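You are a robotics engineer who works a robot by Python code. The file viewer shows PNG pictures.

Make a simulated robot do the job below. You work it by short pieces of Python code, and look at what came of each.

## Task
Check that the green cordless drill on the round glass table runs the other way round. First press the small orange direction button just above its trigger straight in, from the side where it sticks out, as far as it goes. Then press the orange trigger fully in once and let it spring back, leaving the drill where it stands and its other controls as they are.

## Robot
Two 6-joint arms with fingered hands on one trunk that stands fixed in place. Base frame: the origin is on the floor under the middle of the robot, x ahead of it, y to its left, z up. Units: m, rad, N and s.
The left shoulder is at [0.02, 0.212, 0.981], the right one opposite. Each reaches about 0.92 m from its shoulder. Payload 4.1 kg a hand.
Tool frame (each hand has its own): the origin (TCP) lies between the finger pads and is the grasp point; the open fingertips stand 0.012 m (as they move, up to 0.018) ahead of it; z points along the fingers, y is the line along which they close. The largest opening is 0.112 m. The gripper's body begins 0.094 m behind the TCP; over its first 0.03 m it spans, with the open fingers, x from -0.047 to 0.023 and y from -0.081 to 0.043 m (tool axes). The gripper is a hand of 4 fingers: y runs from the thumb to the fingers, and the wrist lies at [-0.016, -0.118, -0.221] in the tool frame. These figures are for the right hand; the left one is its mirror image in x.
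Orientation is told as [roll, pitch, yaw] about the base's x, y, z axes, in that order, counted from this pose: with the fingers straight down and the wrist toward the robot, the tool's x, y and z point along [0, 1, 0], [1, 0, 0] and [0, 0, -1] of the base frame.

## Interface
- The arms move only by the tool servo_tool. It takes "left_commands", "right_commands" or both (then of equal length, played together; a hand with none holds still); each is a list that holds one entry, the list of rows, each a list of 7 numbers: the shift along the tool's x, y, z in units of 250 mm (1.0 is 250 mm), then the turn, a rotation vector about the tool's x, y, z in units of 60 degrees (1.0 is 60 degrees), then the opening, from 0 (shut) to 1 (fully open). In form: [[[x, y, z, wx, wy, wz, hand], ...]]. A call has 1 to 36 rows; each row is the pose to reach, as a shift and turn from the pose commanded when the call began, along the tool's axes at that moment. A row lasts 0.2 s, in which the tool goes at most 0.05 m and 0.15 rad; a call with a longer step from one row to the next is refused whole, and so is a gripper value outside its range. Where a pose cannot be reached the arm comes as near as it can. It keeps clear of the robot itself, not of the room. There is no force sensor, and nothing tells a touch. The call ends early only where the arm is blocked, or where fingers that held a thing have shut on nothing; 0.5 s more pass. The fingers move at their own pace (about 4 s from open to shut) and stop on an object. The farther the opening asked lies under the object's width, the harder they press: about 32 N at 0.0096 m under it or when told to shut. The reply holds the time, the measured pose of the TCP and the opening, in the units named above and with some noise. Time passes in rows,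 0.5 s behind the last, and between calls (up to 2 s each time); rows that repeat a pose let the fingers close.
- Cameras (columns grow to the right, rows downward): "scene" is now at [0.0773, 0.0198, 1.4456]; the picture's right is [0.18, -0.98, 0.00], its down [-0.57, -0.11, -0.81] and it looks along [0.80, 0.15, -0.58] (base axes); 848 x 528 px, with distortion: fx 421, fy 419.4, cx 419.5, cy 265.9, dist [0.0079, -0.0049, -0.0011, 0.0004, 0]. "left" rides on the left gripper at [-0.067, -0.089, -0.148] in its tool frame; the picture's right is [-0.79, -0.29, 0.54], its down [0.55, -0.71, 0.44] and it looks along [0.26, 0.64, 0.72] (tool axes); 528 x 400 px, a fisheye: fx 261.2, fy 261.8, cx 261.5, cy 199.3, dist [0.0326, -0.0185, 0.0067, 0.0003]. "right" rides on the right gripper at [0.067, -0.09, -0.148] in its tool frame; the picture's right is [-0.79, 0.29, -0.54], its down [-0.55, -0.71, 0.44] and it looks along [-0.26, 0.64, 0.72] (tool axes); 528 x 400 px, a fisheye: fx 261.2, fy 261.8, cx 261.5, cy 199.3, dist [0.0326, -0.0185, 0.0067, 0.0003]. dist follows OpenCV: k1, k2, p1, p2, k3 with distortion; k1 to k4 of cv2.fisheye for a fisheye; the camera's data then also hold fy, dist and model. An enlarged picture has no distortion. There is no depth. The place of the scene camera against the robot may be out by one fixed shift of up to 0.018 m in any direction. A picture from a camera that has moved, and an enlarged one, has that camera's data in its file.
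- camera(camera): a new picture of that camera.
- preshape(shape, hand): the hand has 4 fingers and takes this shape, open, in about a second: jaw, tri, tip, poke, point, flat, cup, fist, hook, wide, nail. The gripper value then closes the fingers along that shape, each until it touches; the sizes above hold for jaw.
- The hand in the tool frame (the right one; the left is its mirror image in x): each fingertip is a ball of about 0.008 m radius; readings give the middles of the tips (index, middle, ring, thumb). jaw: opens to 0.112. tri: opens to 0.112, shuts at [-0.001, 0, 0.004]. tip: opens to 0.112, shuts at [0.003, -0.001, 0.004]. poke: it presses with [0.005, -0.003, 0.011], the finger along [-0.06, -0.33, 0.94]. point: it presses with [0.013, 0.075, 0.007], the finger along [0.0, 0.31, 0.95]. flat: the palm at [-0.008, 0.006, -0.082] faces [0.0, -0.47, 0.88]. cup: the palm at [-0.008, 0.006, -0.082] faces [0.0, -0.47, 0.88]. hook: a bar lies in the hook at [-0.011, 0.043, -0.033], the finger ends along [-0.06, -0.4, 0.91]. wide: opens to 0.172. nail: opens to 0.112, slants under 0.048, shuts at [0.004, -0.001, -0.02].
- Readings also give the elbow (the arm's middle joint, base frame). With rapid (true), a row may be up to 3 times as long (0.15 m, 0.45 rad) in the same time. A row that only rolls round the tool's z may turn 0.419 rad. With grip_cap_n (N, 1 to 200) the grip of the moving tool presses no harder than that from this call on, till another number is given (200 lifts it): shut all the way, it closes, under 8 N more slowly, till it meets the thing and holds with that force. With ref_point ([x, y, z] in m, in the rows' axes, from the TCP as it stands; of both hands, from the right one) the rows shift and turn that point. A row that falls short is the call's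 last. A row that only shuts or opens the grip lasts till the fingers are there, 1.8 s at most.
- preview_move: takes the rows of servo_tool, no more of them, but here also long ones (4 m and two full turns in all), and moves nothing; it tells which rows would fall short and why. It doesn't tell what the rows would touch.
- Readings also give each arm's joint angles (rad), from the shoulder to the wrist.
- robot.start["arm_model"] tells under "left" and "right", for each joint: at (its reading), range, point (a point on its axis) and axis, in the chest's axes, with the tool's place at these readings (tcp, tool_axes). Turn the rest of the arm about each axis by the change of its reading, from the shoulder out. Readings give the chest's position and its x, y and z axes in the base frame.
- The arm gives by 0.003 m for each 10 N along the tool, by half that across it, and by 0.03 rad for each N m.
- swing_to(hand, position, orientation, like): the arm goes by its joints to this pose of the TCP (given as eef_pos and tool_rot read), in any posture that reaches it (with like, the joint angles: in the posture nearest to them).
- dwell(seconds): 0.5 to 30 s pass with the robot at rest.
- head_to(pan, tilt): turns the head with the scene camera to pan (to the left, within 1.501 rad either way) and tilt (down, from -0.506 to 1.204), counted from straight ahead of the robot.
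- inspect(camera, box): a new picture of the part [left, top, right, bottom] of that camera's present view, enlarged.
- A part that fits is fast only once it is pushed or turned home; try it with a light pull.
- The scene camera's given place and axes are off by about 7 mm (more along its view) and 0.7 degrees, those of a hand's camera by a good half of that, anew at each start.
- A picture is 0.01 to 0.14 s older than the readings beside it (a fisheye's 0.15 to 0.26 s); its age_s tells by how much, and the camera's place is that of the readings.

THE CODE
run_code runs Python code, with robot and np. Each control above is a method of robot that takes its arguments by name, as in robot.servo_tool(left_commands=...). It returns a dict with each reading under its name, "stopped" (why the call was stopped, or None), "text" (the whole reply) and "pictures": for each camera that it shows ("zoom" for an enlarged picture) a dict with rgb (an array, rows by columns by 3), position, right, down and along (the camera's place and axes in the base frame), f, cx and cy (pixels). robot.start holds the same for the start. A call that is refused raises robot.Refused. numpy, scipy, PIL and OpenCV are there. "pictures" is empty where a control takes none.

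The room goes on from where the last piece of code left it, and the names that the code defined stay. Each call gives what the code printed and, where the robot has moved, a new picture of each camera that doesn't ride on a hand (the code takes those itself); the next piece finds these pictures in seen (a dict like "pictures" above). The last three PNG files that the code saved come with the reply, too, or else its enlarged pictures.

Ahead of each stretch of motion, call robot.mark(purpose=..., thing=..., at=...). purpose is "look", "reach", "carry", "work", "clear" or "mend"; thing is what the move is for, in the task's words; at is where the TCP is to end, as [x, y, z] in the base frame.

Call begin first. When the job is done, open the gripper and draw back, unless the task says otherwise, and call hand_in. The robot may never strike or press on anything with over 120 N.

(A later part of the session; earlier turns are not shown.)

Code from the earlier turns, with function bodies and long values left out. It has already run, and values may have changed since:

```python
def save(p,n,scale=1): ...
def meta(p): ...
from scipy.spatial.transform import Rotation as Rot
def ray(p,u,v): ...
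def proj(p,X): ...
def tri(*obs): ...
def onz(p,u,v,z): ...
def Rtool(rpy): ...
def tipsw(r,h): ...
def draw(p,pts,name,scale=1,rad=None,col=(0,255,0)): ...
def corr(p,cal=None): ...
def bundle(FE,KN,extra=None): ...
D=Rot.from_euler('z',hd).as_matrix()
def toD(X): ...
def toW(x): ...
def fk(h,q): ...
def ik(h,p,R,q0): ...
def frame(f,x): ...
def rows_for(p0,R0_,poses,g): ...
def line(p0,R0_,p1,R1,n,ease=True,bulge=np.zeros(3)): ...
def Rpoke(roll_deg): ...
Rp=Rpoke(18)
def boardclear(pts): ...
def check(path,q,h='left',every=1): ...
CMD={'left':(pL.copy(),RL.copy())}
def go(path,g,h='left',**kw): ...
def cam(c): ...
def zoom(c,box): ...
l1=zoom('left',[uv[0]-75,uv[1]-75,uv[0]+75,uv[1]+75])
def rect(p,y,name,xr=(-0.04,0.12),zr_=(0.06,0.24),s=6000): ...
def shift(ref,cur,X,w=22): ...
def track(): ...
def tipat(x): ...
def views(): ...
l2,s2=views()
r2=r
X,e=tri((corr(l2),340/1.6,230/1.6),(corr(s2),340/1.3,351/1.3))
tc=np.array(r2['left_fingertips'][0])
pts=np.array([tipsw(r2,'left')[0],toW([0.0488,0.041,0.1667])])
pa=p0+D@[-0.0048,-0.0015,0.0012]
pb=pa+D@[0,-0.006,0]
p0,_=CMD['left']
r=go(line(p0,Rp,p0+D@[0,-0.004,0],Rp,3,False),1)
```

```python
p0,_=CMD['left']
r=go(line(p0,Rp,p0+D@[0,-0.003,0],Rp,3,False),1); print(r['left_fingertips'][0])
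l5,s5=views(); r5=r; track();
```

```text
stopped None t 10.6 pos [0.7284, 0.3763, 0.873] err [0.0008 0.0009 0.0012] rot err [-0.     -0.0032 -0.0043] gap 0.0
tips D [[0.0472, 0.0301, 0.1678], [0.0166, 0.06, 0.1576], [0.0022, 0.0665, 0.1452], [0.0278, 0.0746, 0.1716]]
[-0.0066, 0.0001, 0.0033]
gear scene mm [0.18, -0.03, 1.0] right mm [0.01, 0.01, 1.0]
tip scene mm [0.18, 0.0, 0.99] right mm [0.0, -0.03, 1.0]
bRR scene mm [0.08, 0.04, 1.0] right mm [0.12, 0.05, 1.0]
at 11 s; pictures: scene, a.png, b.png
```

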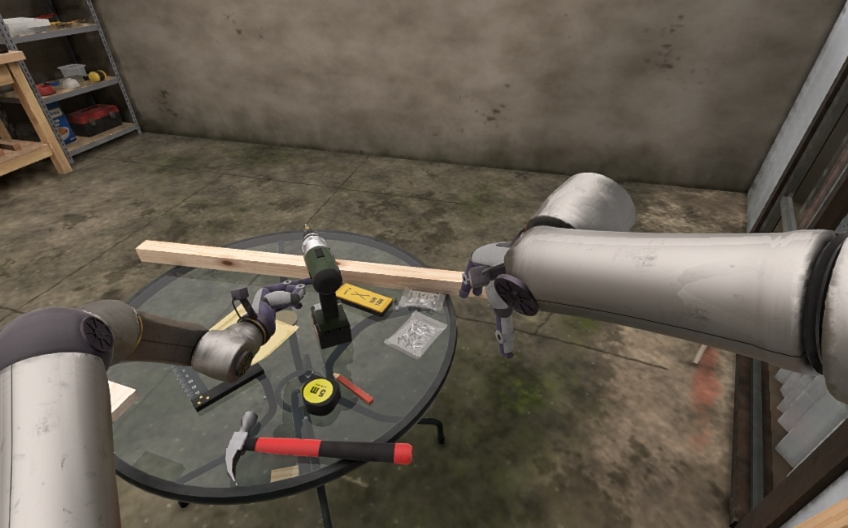

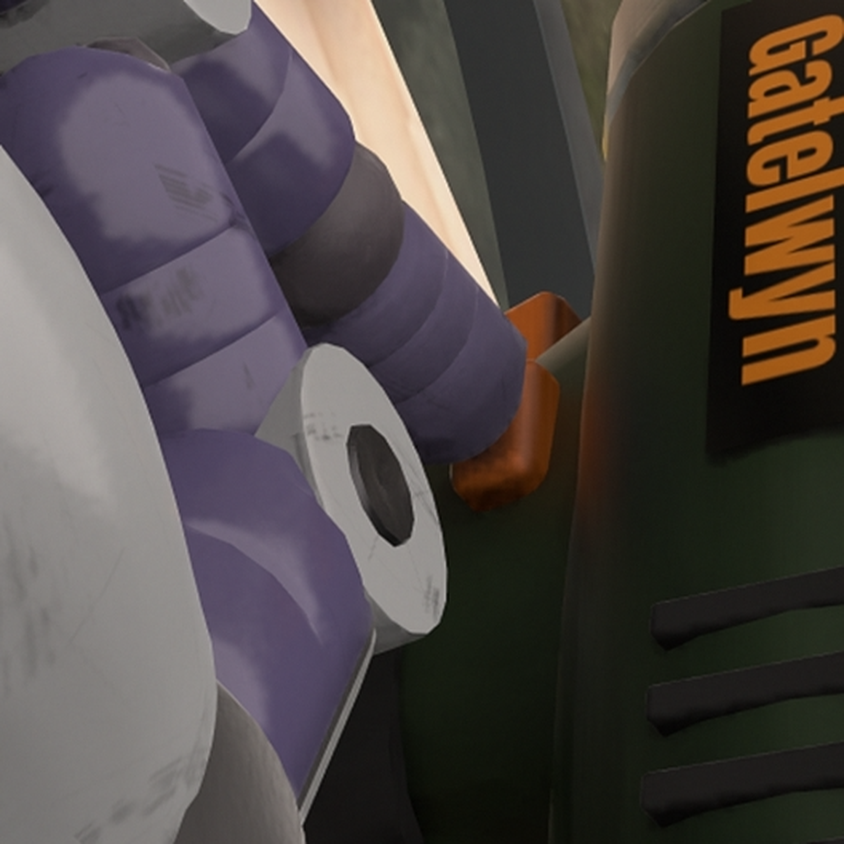

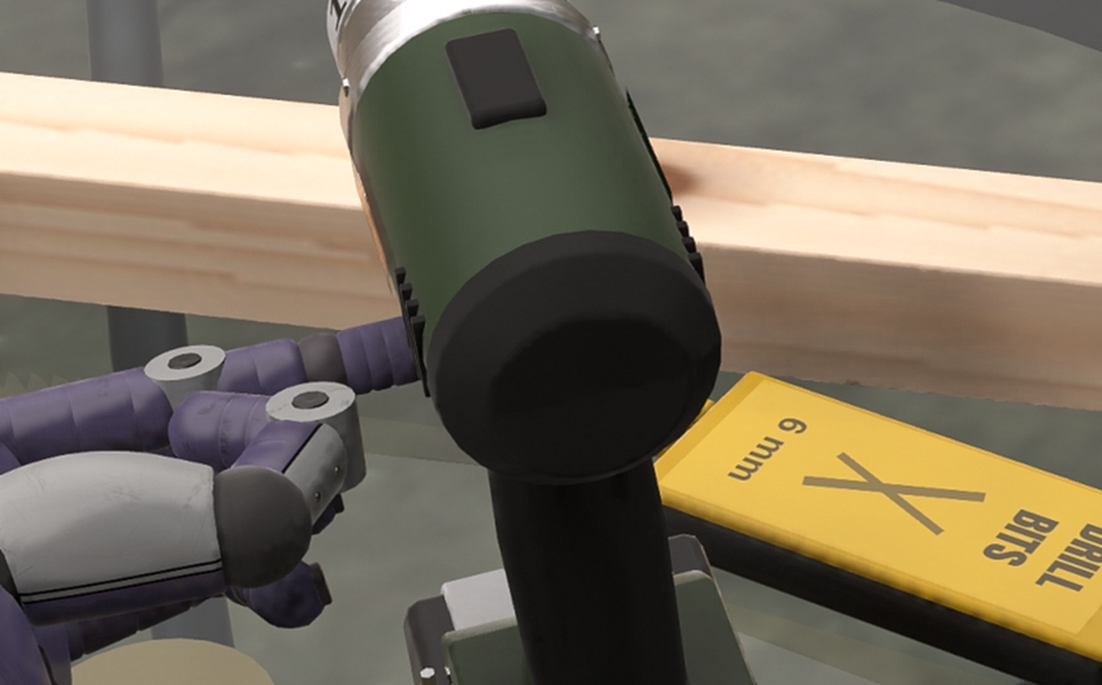

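```python
track()
p0,_=CMD['left']
r=go(line(p0,Rp,p0+D@[0,-0.0015,0],Rp,2,False),1); print(r['left_fingertips'][0])
l6,s6=views(); r6=r; track();
```

```text
gear scene mm [0.18, -0.02, 1.0] right mm [0.03, 0.0, 1.0]
tip scene mm [0.18, 0.0, 0.99] right mm [0.0, -0.03, 1.0]
bRR scene mm [0.08, 0.05, 1.0] right mm [0.13, 0.05, 1.0]
stopped None t 11.3 pos [0.7282, 0.3758, 0.8718] err [-0.0002  0.0017 -0.    ] rot err [ 0.0009 -0.0019 -0.0042] gap 0.0
tips D [[0.0468, 0.0298, 0.1666], [0.0162, 0.0597, 0.1564], [0.0018, 0.0663, 0.144], [0.0274, 0.0743, 0.1704]]
[-0.0066, 0.0001, 0.0033]
gear scene mm [1.39, -0.46, 0.99] right mm [0.14, 0.04, 1.0]
tip scene mm [1.23, 0.0, 0.95] right mm [0.25, -0.25, 0.98]
bRR scene mm [0.22, 0.11, 1.0] right mm [0.33, 0.16, 1.0]
at 11 s; pictures: scene, a.png, b.png
```

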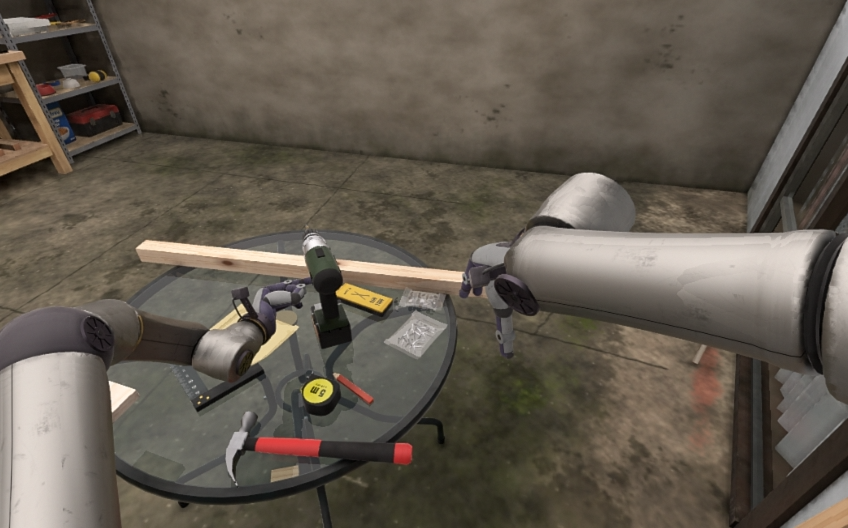

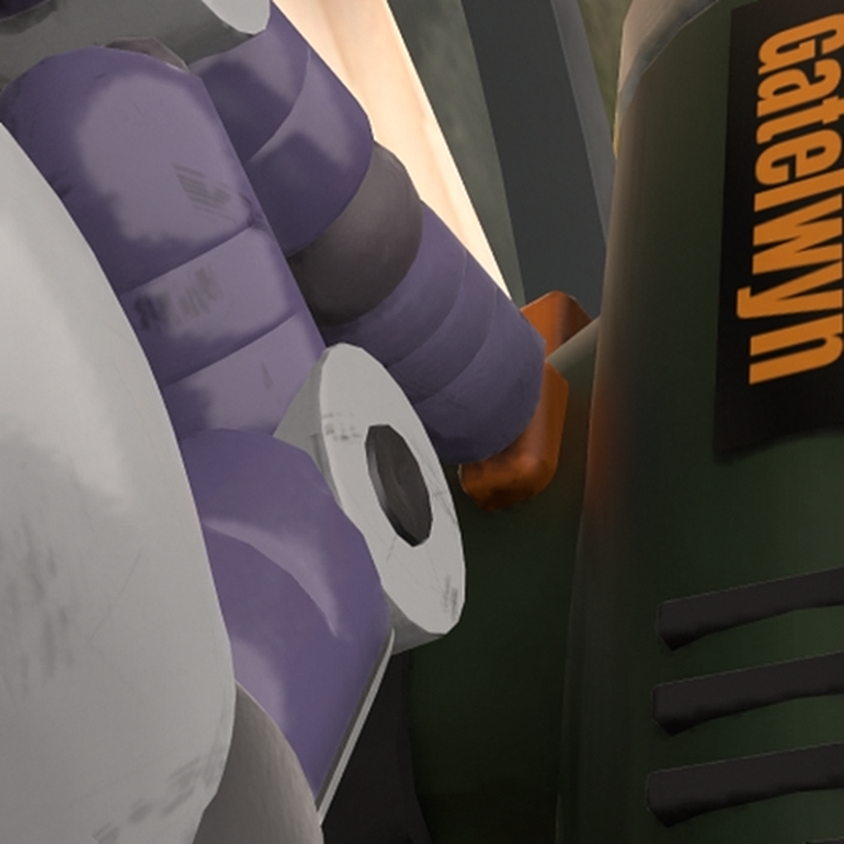

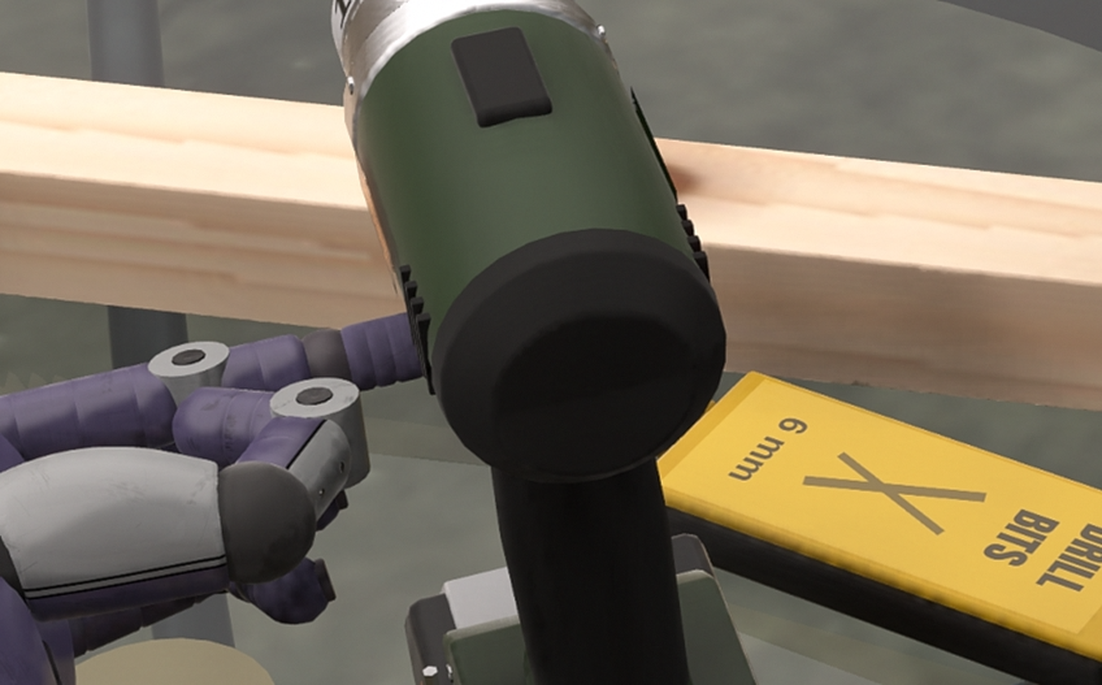

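```python
zz=zoom('right',[160,35,230,105]); save(zz,'a.png',1.6); print(proj(corr(zz),toW([0.048,-0.031,0.167]))*1.6)
def Rgrip(yaw,pitch,roll):
    R=np.array([[0,0,-1],[1,0,0],[0,-1,0.]]).T
    return D@Rot.from_euler('z',yaw,degrees=True).as_matrix()@Rot.from_euler('y',roll,degrees=True).as_matrix()@Rot.from_euler('x',pitch,degrees=True).as_matrix()@R
Rg=Rgrip(0,7,3); Rm=Rgrip(14,7,6); print((D.T@Rg).T.round(3))
p0,_=CMD['left']; print(toD(p0))
pa=p0+D@[0,0.014,0]; pm=toW([0.044,0.064,0.147]); pg=toW([0.042,0.008,0.141])
back=line(p0,Rp,p0+D@[0,0.003,0],Rp,2,False)+line(p0+D@[0,0.003,0],Rp,pa,Rp,2,False)+line(pa,Rp,pm,Rm,4,False)
inn=line(pm,Rm,pg,Rg,7)
check(back+inn,np.array(r6['left_joint angles']))
def ony(p,u,v,y):
    o,d=ray(corr(p),u,v);o=toD(o);d=d@D;return (o+d*(y-o[1])/d[1]).round(4)
for n,uv in dict(bottomfront=(470,380),concave=(535,376),topfront=(607,345),bottomrear=(472,445)).items(): print(n,ony(l1,uv[0]/2,uv[1]/2,0.007))
X,e=tri((corr(l1),607/2,345/2),(corr(l2),520/1.6,281/1.6),(corr(l5),548/1.6,294/1.6));print(toD(X),e)
```

```text
[[495.52520497 492.61284341]]
[[-0.052  0.122 -0.991]
 [ 0.999 -0.    -0.052]
 [-0.006 -0.993 -0.122]]
[0.0428371  0.03092972 0.16057998]
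[ 0.53  0.91  0.    1.45  2.36  0.69 -1.16] 0.0 wrist [0.482 0.417 0.904] tcpD [0.043 0.032 0.161] board [0.165 0.165]
[ 0.53  0.9   0.    1.45  2.35  0.69 -1.16] 0.0 wrist [0.481 0.419 0.904] tcpD [0.043 0.034 0.161] board [0.164 0.164]
[ 0.54  0.9   0.    1.45  2.34  0.69 -1.15] 0.0 wrist [0.478 0.423 0.904] tcpD [0.043 0.039 0.161] board [0.159 0.159]
[ 0.55  0.9   0.    1.45  2.32  0.7  -1.14] 0.0 wrist [0.475 0.428 0.904] tcpD [0.043 0.045 0.161] board [0.154 0.154]
[ 0.57  0.91  0.    1.42  2.27  0.72 -1.15] 0.0 wrist [0.473 0.438 0.897] tcpD [0.043 0.05  0.157] board [0.142 0.142]
[ 0.58  0.92  0.    1.39  2.21  0.74 -1.16] 0.0 wrist [0.472 0.448 0.892] tcpD [0.043 0.054 0.154] board [0.131 0.131]
[ 0.6   0.93  0.    1.36  2.15  0.76 -1.17] 0.0 wrist [0.471 0.459 0.886] tcpD [0.044 0.059 0.15 ] board [0.119 0.119]
[ 0.61  0.95  0.    1.32  2.1   0.77 -1.17] 0.0 wrist [0.47  0.47  0.881] tcpD [0.044 0.064 0.147] board [0.108 0.108]
[ 0.61  0.95  0.    1.31  2.08  0.77 -1.16] 0.0 wrist [0.473 0.47  0.88 ] tcpD [0.044 0.061 0.147] board [0.108 0.108]
[ 0.6   0.97  0.    1.26  2.02  0.77 -1.11] 0.0 wrist [0.479 0.471 0.879] tcpD [0.044 0.053 0.146] board [0.108 0.108]
[ 0.58  0.99  0.    1.21  1.95  0.78 -1.05] 0.0 wrist [0.489 0.473 0.876] tcpD [0.043 0.042 0.145] board [0.11 0.11]
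[ 0.57  1.02  0.    1.14  1.87  0.79 -0.98] 0.0 wrist [0.499 0.475 0.873] tcpD [0.043 0.03  0.143] board [0.113 0.113]
[ 0.55  1.05  0.    1.07  1.8   0.8  -0.91] 0.0 wrist [0.51  0.476 0.871] tcpD [0.042 0.019 0.142] board [0.116 0.117]
[ 0.54  1.07  0.    1.02  1.74  0.81 -0.86] 0.0 wrist [0.518 0.477 0.87 ] tcpD [0.042 0.011 0.141] board [0.118 0.122]
[ 0.54  1.08  0.    1.    1.72  0.81 -0.85] 0.0 wrist [0.521 0.477 0.869] tcpD [0.042 0.008 0.141] board [0.12  0.123]
bottomfront [0.0742 0.007  0.1341]
concave [0.0728 0.007  0.1467]
topfront [0.0762 0.007  0.1598]
bottomrear [0.0621 0.007  0.1352]
[0.07811394 0.00349408 0.15799607] [0.0004368679547652949, 0.0005252857721275781, 0.0003668479841828576]
at 11 s; pictures: a.png
```

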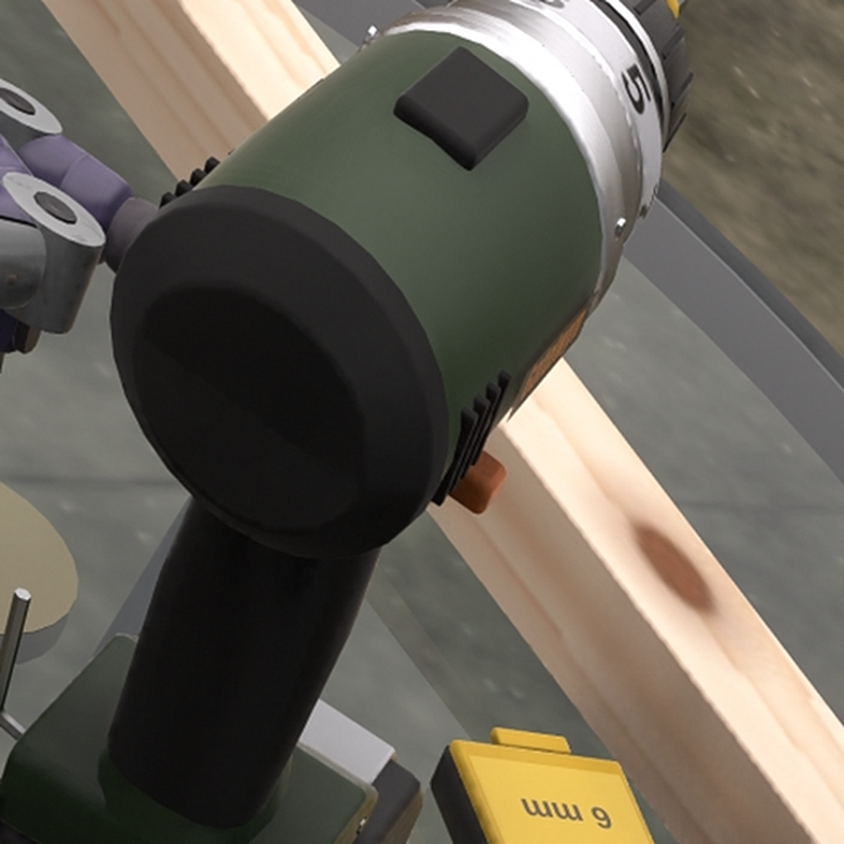

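```python
robot.mark(purpose='clear',thing='orange direction button of the drill',at=pm.tolist())
r=go(back,1)
robot.mark(purpose='reach',thing='orange trigger of the drill',at=pg.tolist())
r=robot.preshape(shape='jaw',hand='left'); print(r['left_finger_gap'],r['left_fingertips'],toD(tipsw(r,'left')).round(4)); r7=r
track()
L7=cam('left');uv=proj(corr(L7),toW([0.05,0.02,0.15]))[0]
l7=zoom('left',[uv[0]-110,180,uv[0]+110,400]); save(l7,'a.png',2)
s7=zoom('scene',[240,250,360,340]); save(s7,'b.png',1.3)
zz7=zoom('right',[160,35,230,105]); save(zz7,'c.png',1.6); print(proj(corr(zz7),toW([0.048,-0.031,0.167]))*1.6)
```

```text
stopped None t 13.5 pos [0.7109, 0.4026, 0.857] err [-0.0006  0.     -0.0013] rot err [0.0024 0.0029 0.003 ] gap 0.0
tips D [[0.0437, 0.0604, 0.1515], [0.0208, 0.0954, 0.1409], [0.0099, 0.1054, 0.1273], [0.0307, 0.1066, 0.1586]]
0.105 [[-0.0125, 0.0609, 0.0047], [0.0114, 0.0594, 0.0047], [0.0335, 0.0527, 0.002], [-0.0002, -0.0624, 0.0028]] [[ 0.1051  0.0729  0.1516]
 [ 0.1005  0.0749  0.1281]
 [ 0.0906  0.078   0.1074]
 [-0.016   0.0466  0.1522]]
gear scene mm [0.08, -0.02, 1.0] right mm [0.08, 0.01, 1.0]
tip scene mm [0.04, 0.0, 1.0] right mm [0.08, -0.09, 1.0]
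bRR scene mm [0.03, -0.01, 1.0] right mm [0.23, 0.08, 1.0]
[[494.70669856 492.17664023]]
at 15 s; pictures: scene, a.png, b.png, c.png
```

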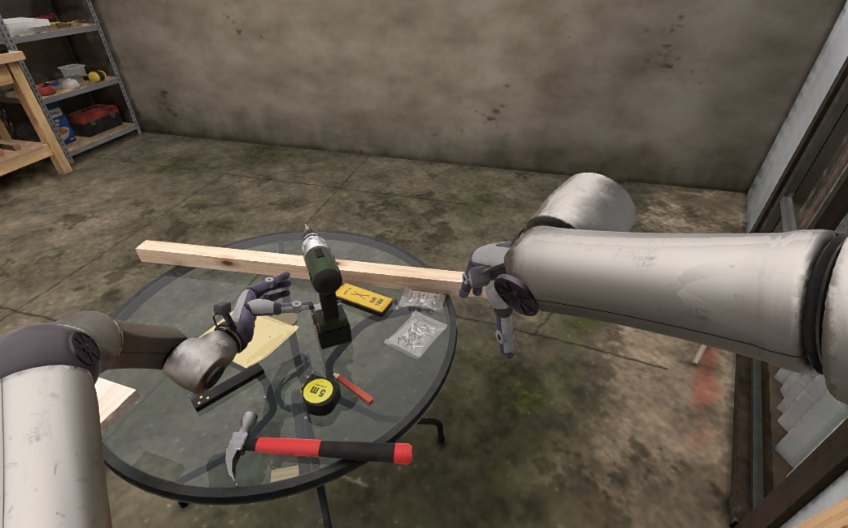

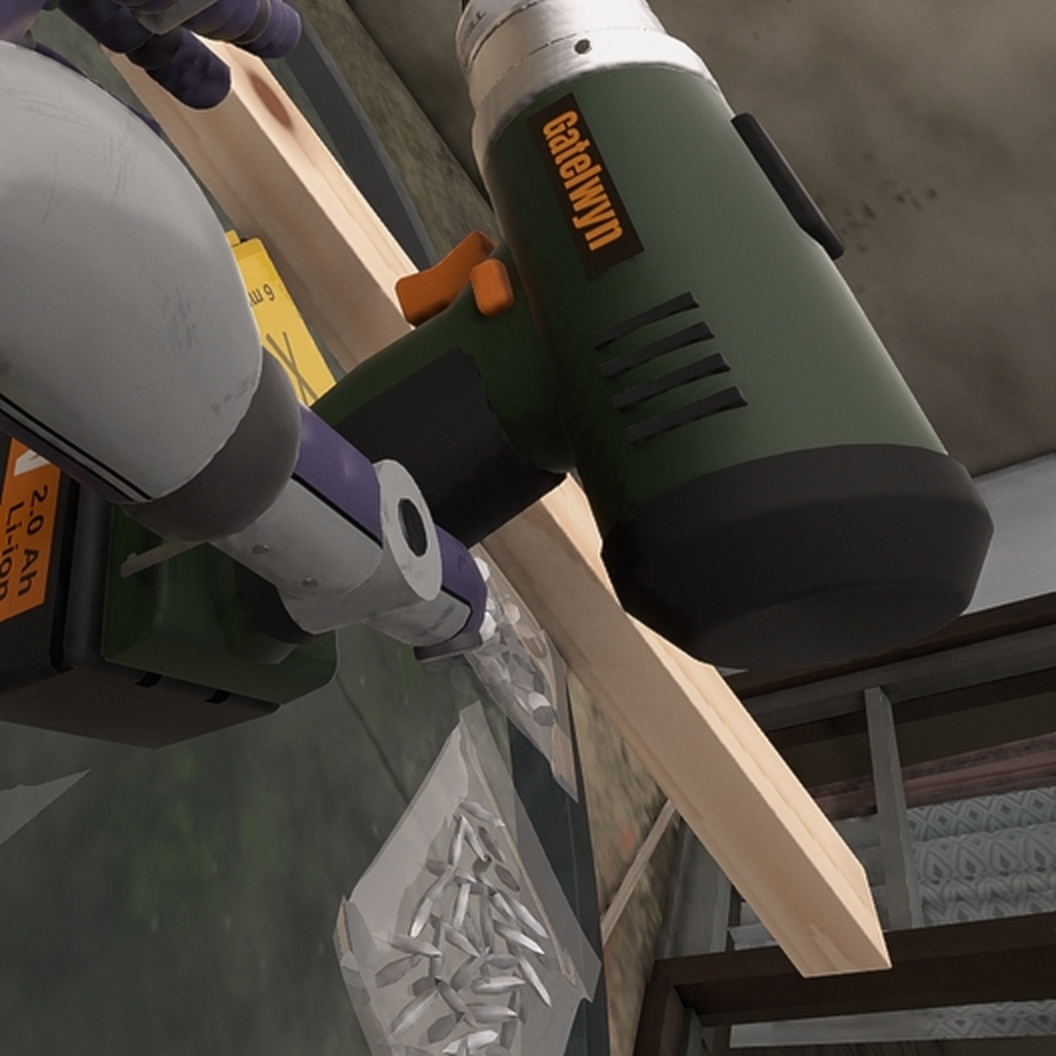

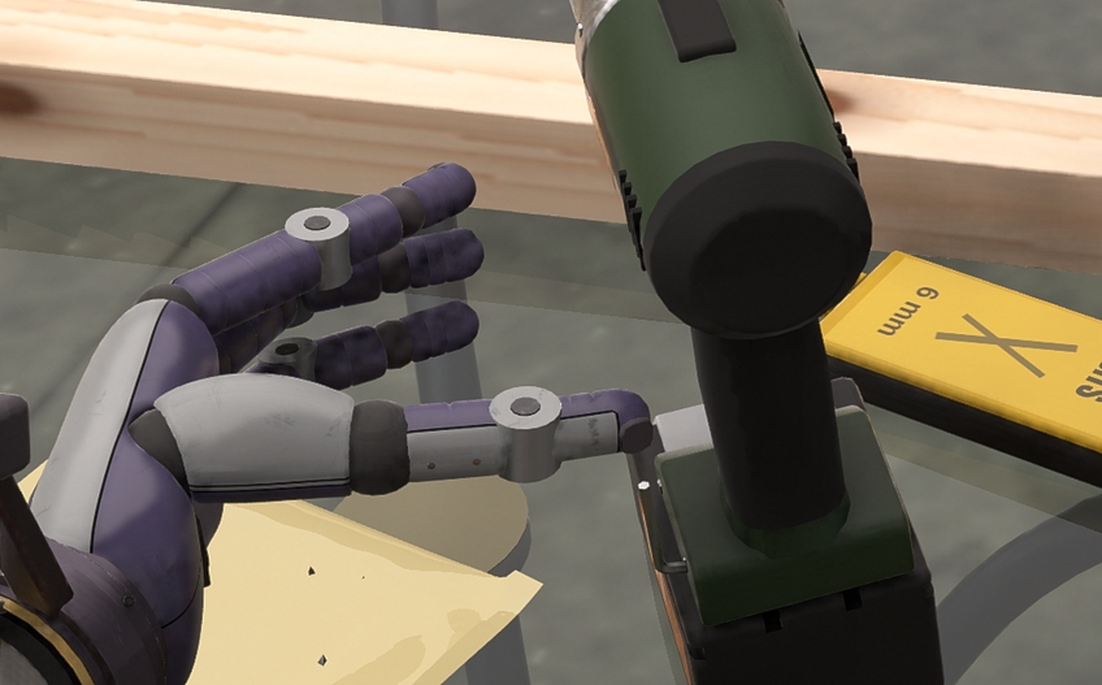

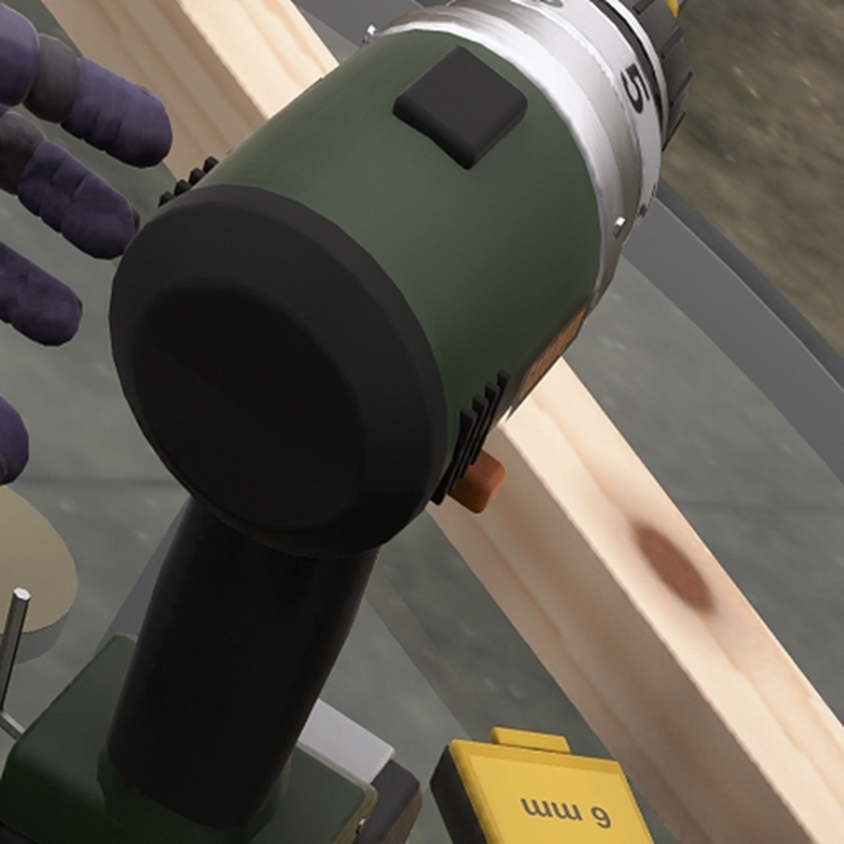

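```python
pg=toW([0.042,0.0065,0.1405])
robot.mark(purpose='reach',thing='orange trigger of the drill',at=pg.tolist())
n=9
r=go(line(pm,Rm,pg,Rg,n),np.linspace(1,0.074/0.112,n+1)[1:],grip_cap_n=10); print(r['left_fingertips']); r8=r
def views2():
    L=cam('left');uv=proj(corr(L),toW([0.045,0.005,0.145]))[0]
    l=zoom('left',[uv[0]-75,min(uv[1]+75,400)-150,uv[0]+75,min(uv[1]+75,400)]); save(l,'a.png',2)
    s=zoom('scene',[270,260,360,335]); save(s,'b.png',1.3)
    rr=zoom('right',[135,45,215,125]); save(rr,'c.png',1.6); return l,s,rr
l8,s8,q8=views2(); track();
```

```text
stopped None t 17.0 pos [0.74, 0.3531, 0.8506] err [-0.0009 -0.0001 -0.0012] rot err [-0.0044 -0.0006 -0.0012] gap 0.0747
tips D [[0.0878, 0.0006, 0.1467], [0.0849, 0.0042, 0.1258], [0.0856, 0.0107, 0.1051], [-0.0018, 0.0028, 0.1411]]
[[-0.0105, 0.0461, 0.0053], [0.0108, 0.0444, 0.0043], [0.032, 0.0462, 0.0004], [0.0, -0.043, 0.004]]
gear scene mm [0.1, -0.02, 1.0] right mm [0.2, -0.05, 1.0]
tip scene mm [0.06, 0.0, 0.99] right mm [0.17, -0.21, 0.99]
bRR scene mm [0.07, 0.03, 1.0] right mm [0.2, 0.05, 1.0]
at 17 s; pictures: scene, a.png, b.png, c.png
```

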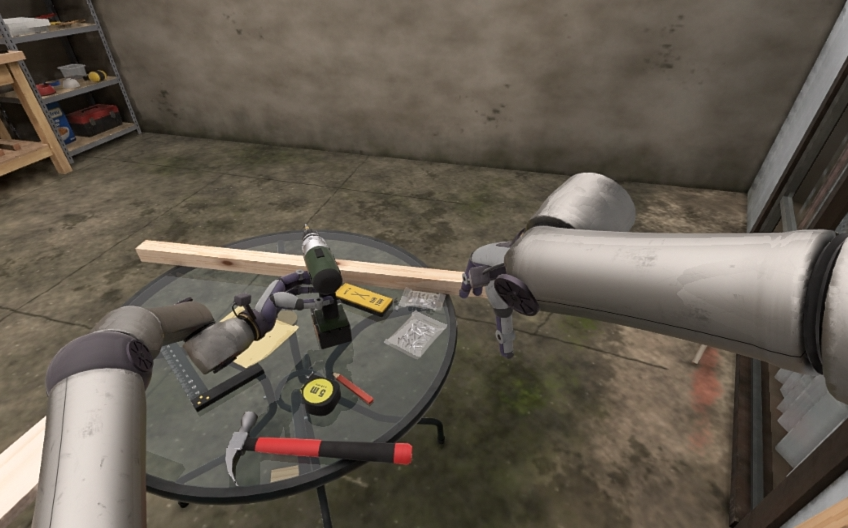

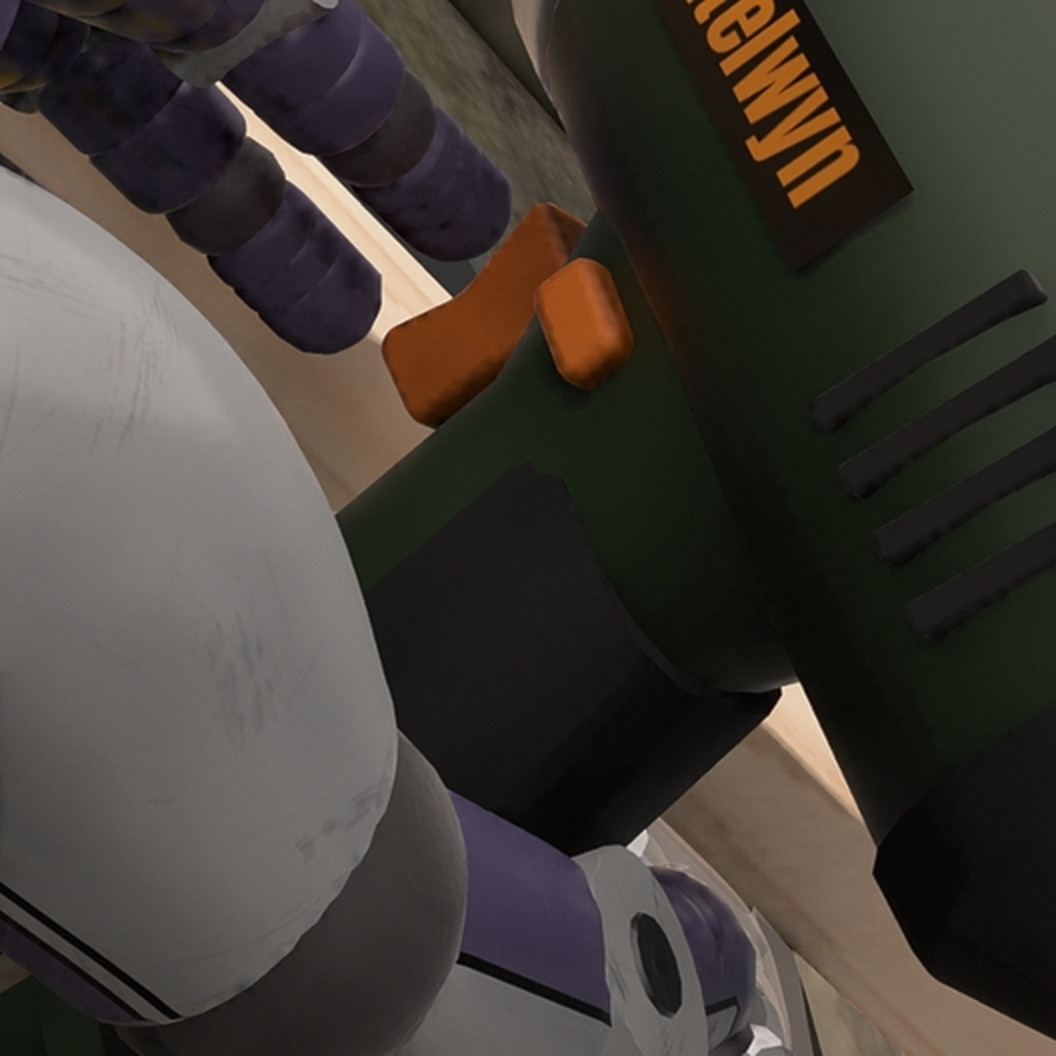

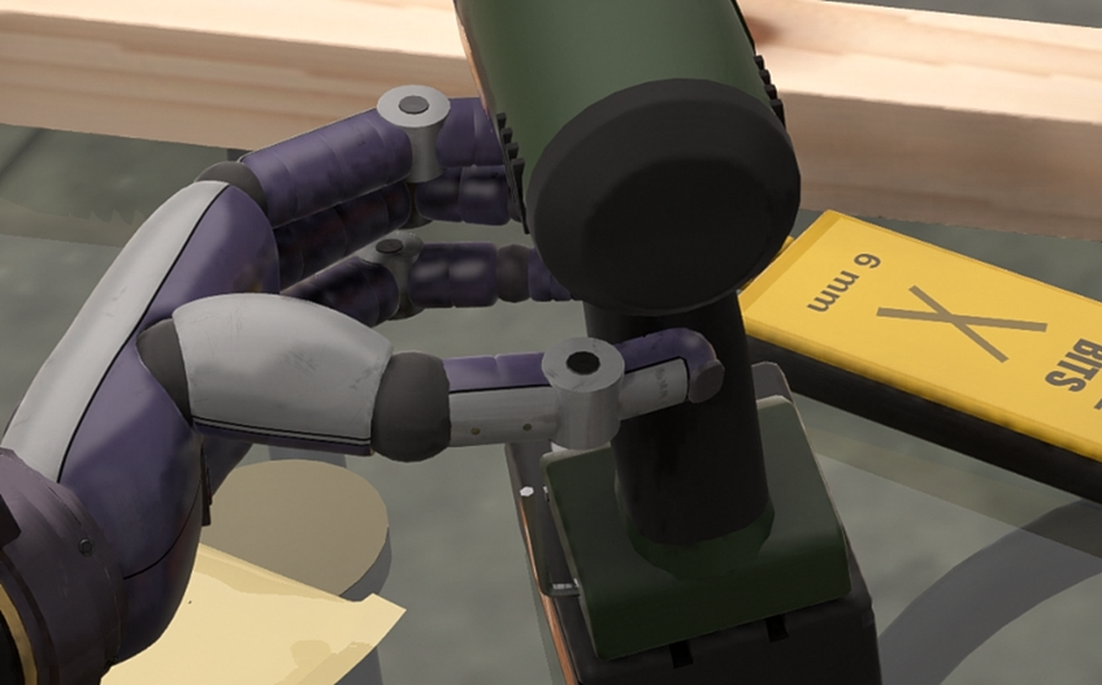

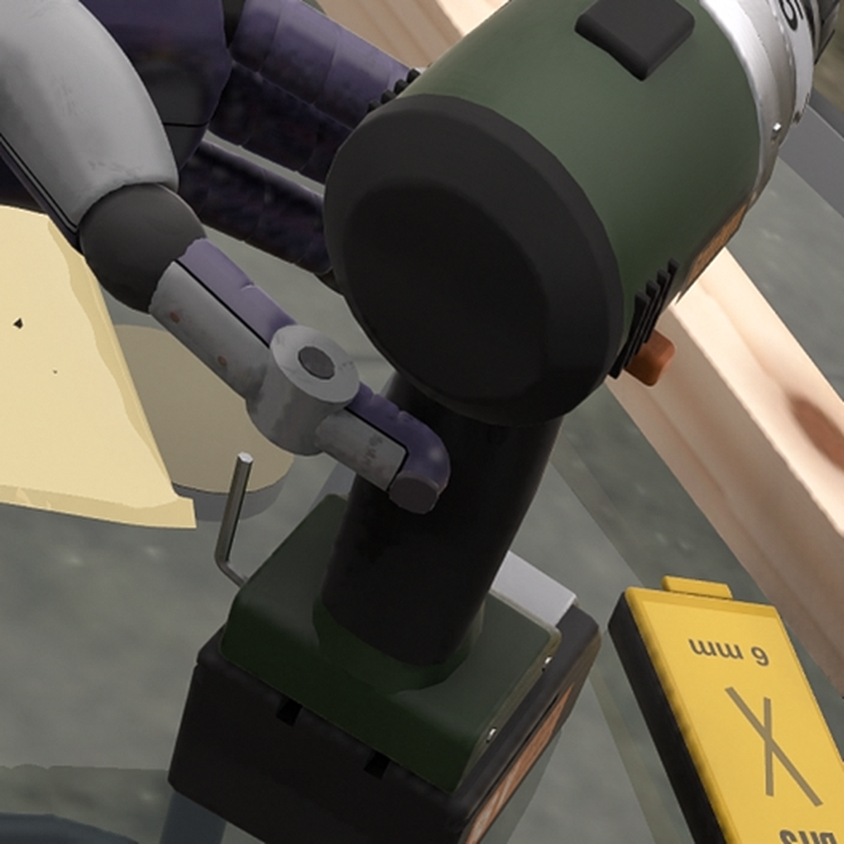

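```python
p0,_=CMD['left']
robot.mark(purpose='work',thing='orange trigger of the drill',at=(p0+D@[-0.006,-0.002,0]).tolist())
steps=[([0,-0.0012,0],0.070),([0,-0.002,0.0003],0.066),([-0.0012,-0.002,0.0003],0.062),([-0.0032,-0.002,0.0003],0.058)]
r=go([(p0+D@s,Rg) for s,_ in steps],[g/0.112 for _,g in steps]); print(r['left_fingertips']); r9=r
l9,s9,q9=views2(); track();
```

```text
stopped None t 18.5 pos [0.74, 0.3502, 0.8521] err [0.0007 0.0005 0.    ] rot err [-0.0062 -0.0017 -0.0034] gap 0.0558
tips D [[0.078, -0.0009, 0.1481], [0.0735, 0.0016, 0.1272], [0.0735, 0.0087, 0.1076], [0.0066, 0.0012, 0.1424]]
[[-0.01, 0.0379, 0.0045], [0.0113, 0.0346, 0.0045], [0.0316, 0.0357, -0.0001], [-0.0001, -0.0331, 0.0031]]
gear scene mm [-0.05, -0.01, 1.0] right mm [0.07, 0.01, 1.0]
tip scene mm [-0.05, 0.0, 0.99] right mm [0.12, -0.13, 0.99]
bRR scene mm [-0.04, -0.04, 1.0] right mm [0.21, 0.09, 1.0]
at 19 s; pictures: scene, a.png, b.png, c.png
```

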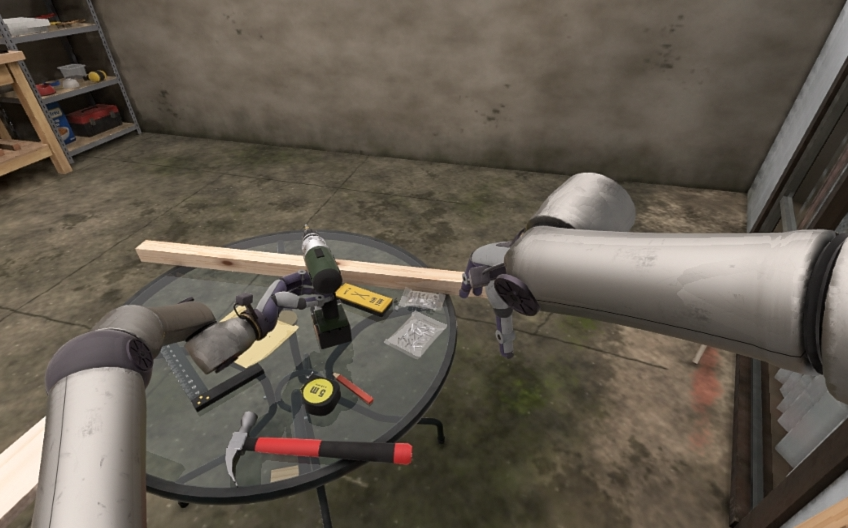

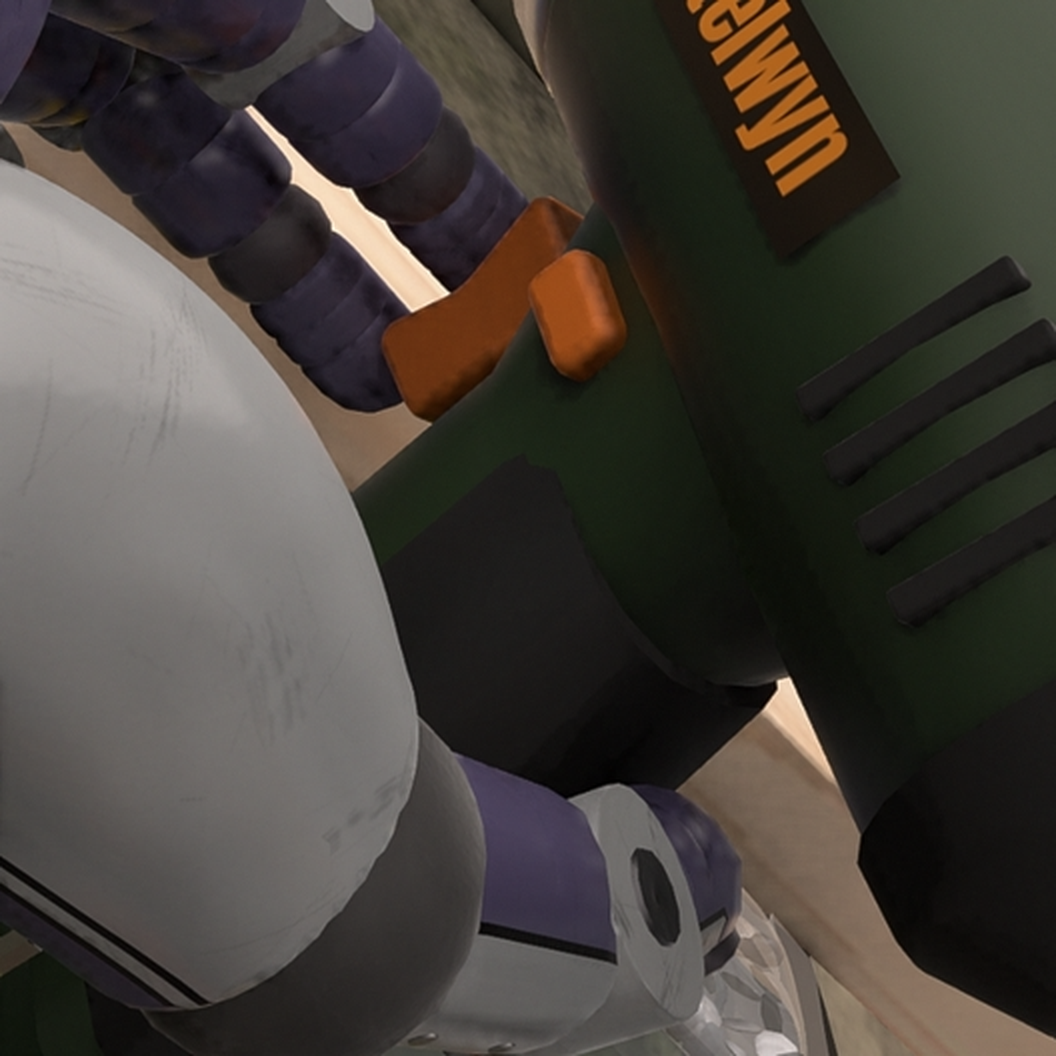

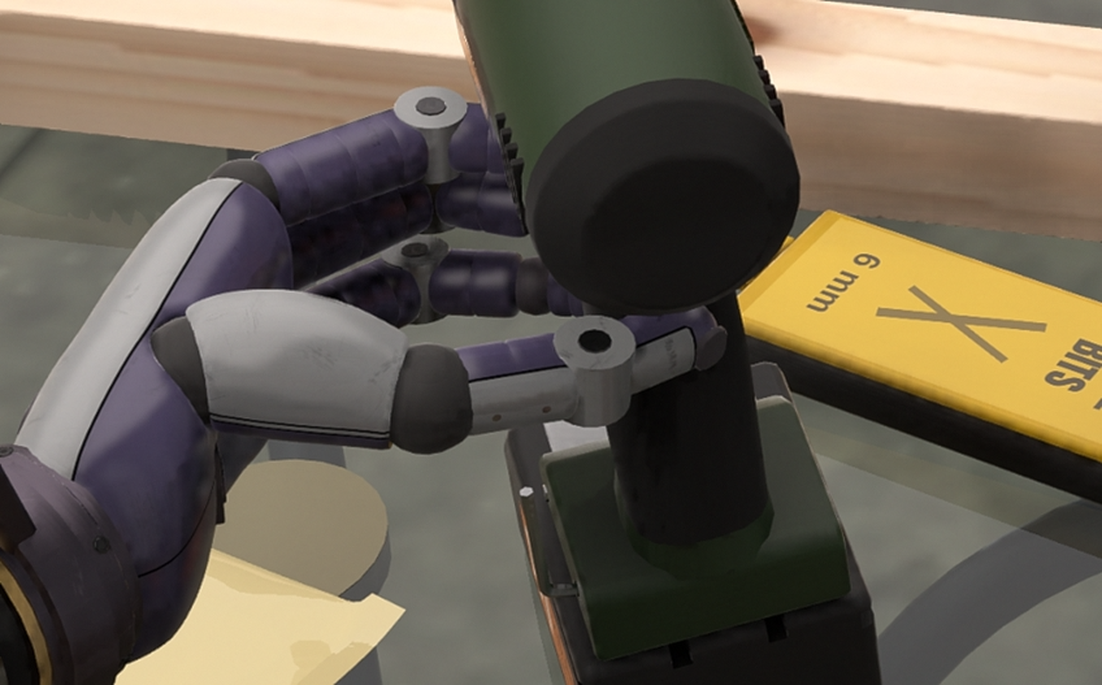

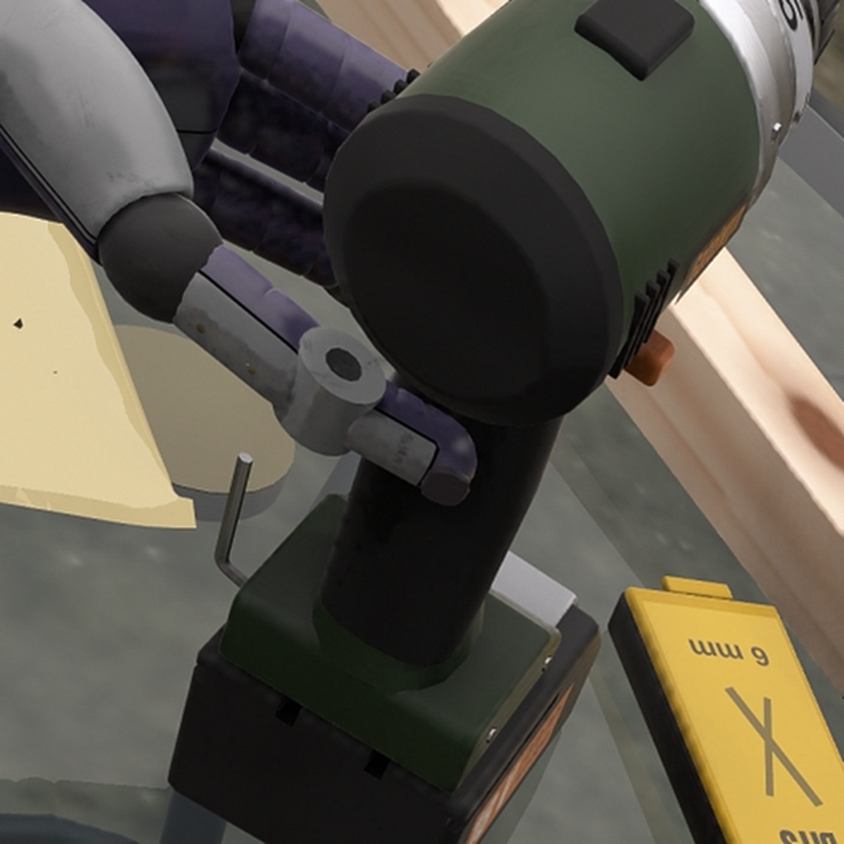

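```python
p0,_=CMD['left']
steps=[([-0.0017,0,0],0.054),([-0.0034,0,0],0.050),([-0.0048,0,0],0.046)]
r=go([(p0+D@s,Rg) for s,_ in steps],[g/0.112 for _,g in steps]); print(r['left_fingertips']); r10=r
l10,s10,q10=views2(); track();
```

```text
stopped None t 19.7 pos [0.737, 0.3477, 0.8504] err [ 0.0017  0.0006 -0.0017] rot err [-0.0033  0.0024 -0.0021] gap 0.0495
tips D [[0.073, -0.001, 0.1456], [0.0676, 0.0012, 0.126], [0.064, 0.008, 0.107], [0.008, 0.0014, 0.1408]]
[[-0.009, 0.0368, 0.0041], [0.0109, 0.0325, 0.0043], [0.0308, 0.03, 0.0], [-0.0005, -0.0278, 0.0025]]
gear scene mm [0.04, 0.08, 1.0] right mm [-0.04, 0.05, 1.0]
tip scene mm [0.74, 0.0, 0.88] right mm [0.02, -0.07, 0.94]
bRR scene mm [0.05, 0.03, 1.0] right mm [0.11, 0.13, 1.0]
at 24 s; pictures: scene, a.png, b.png, c.png
```

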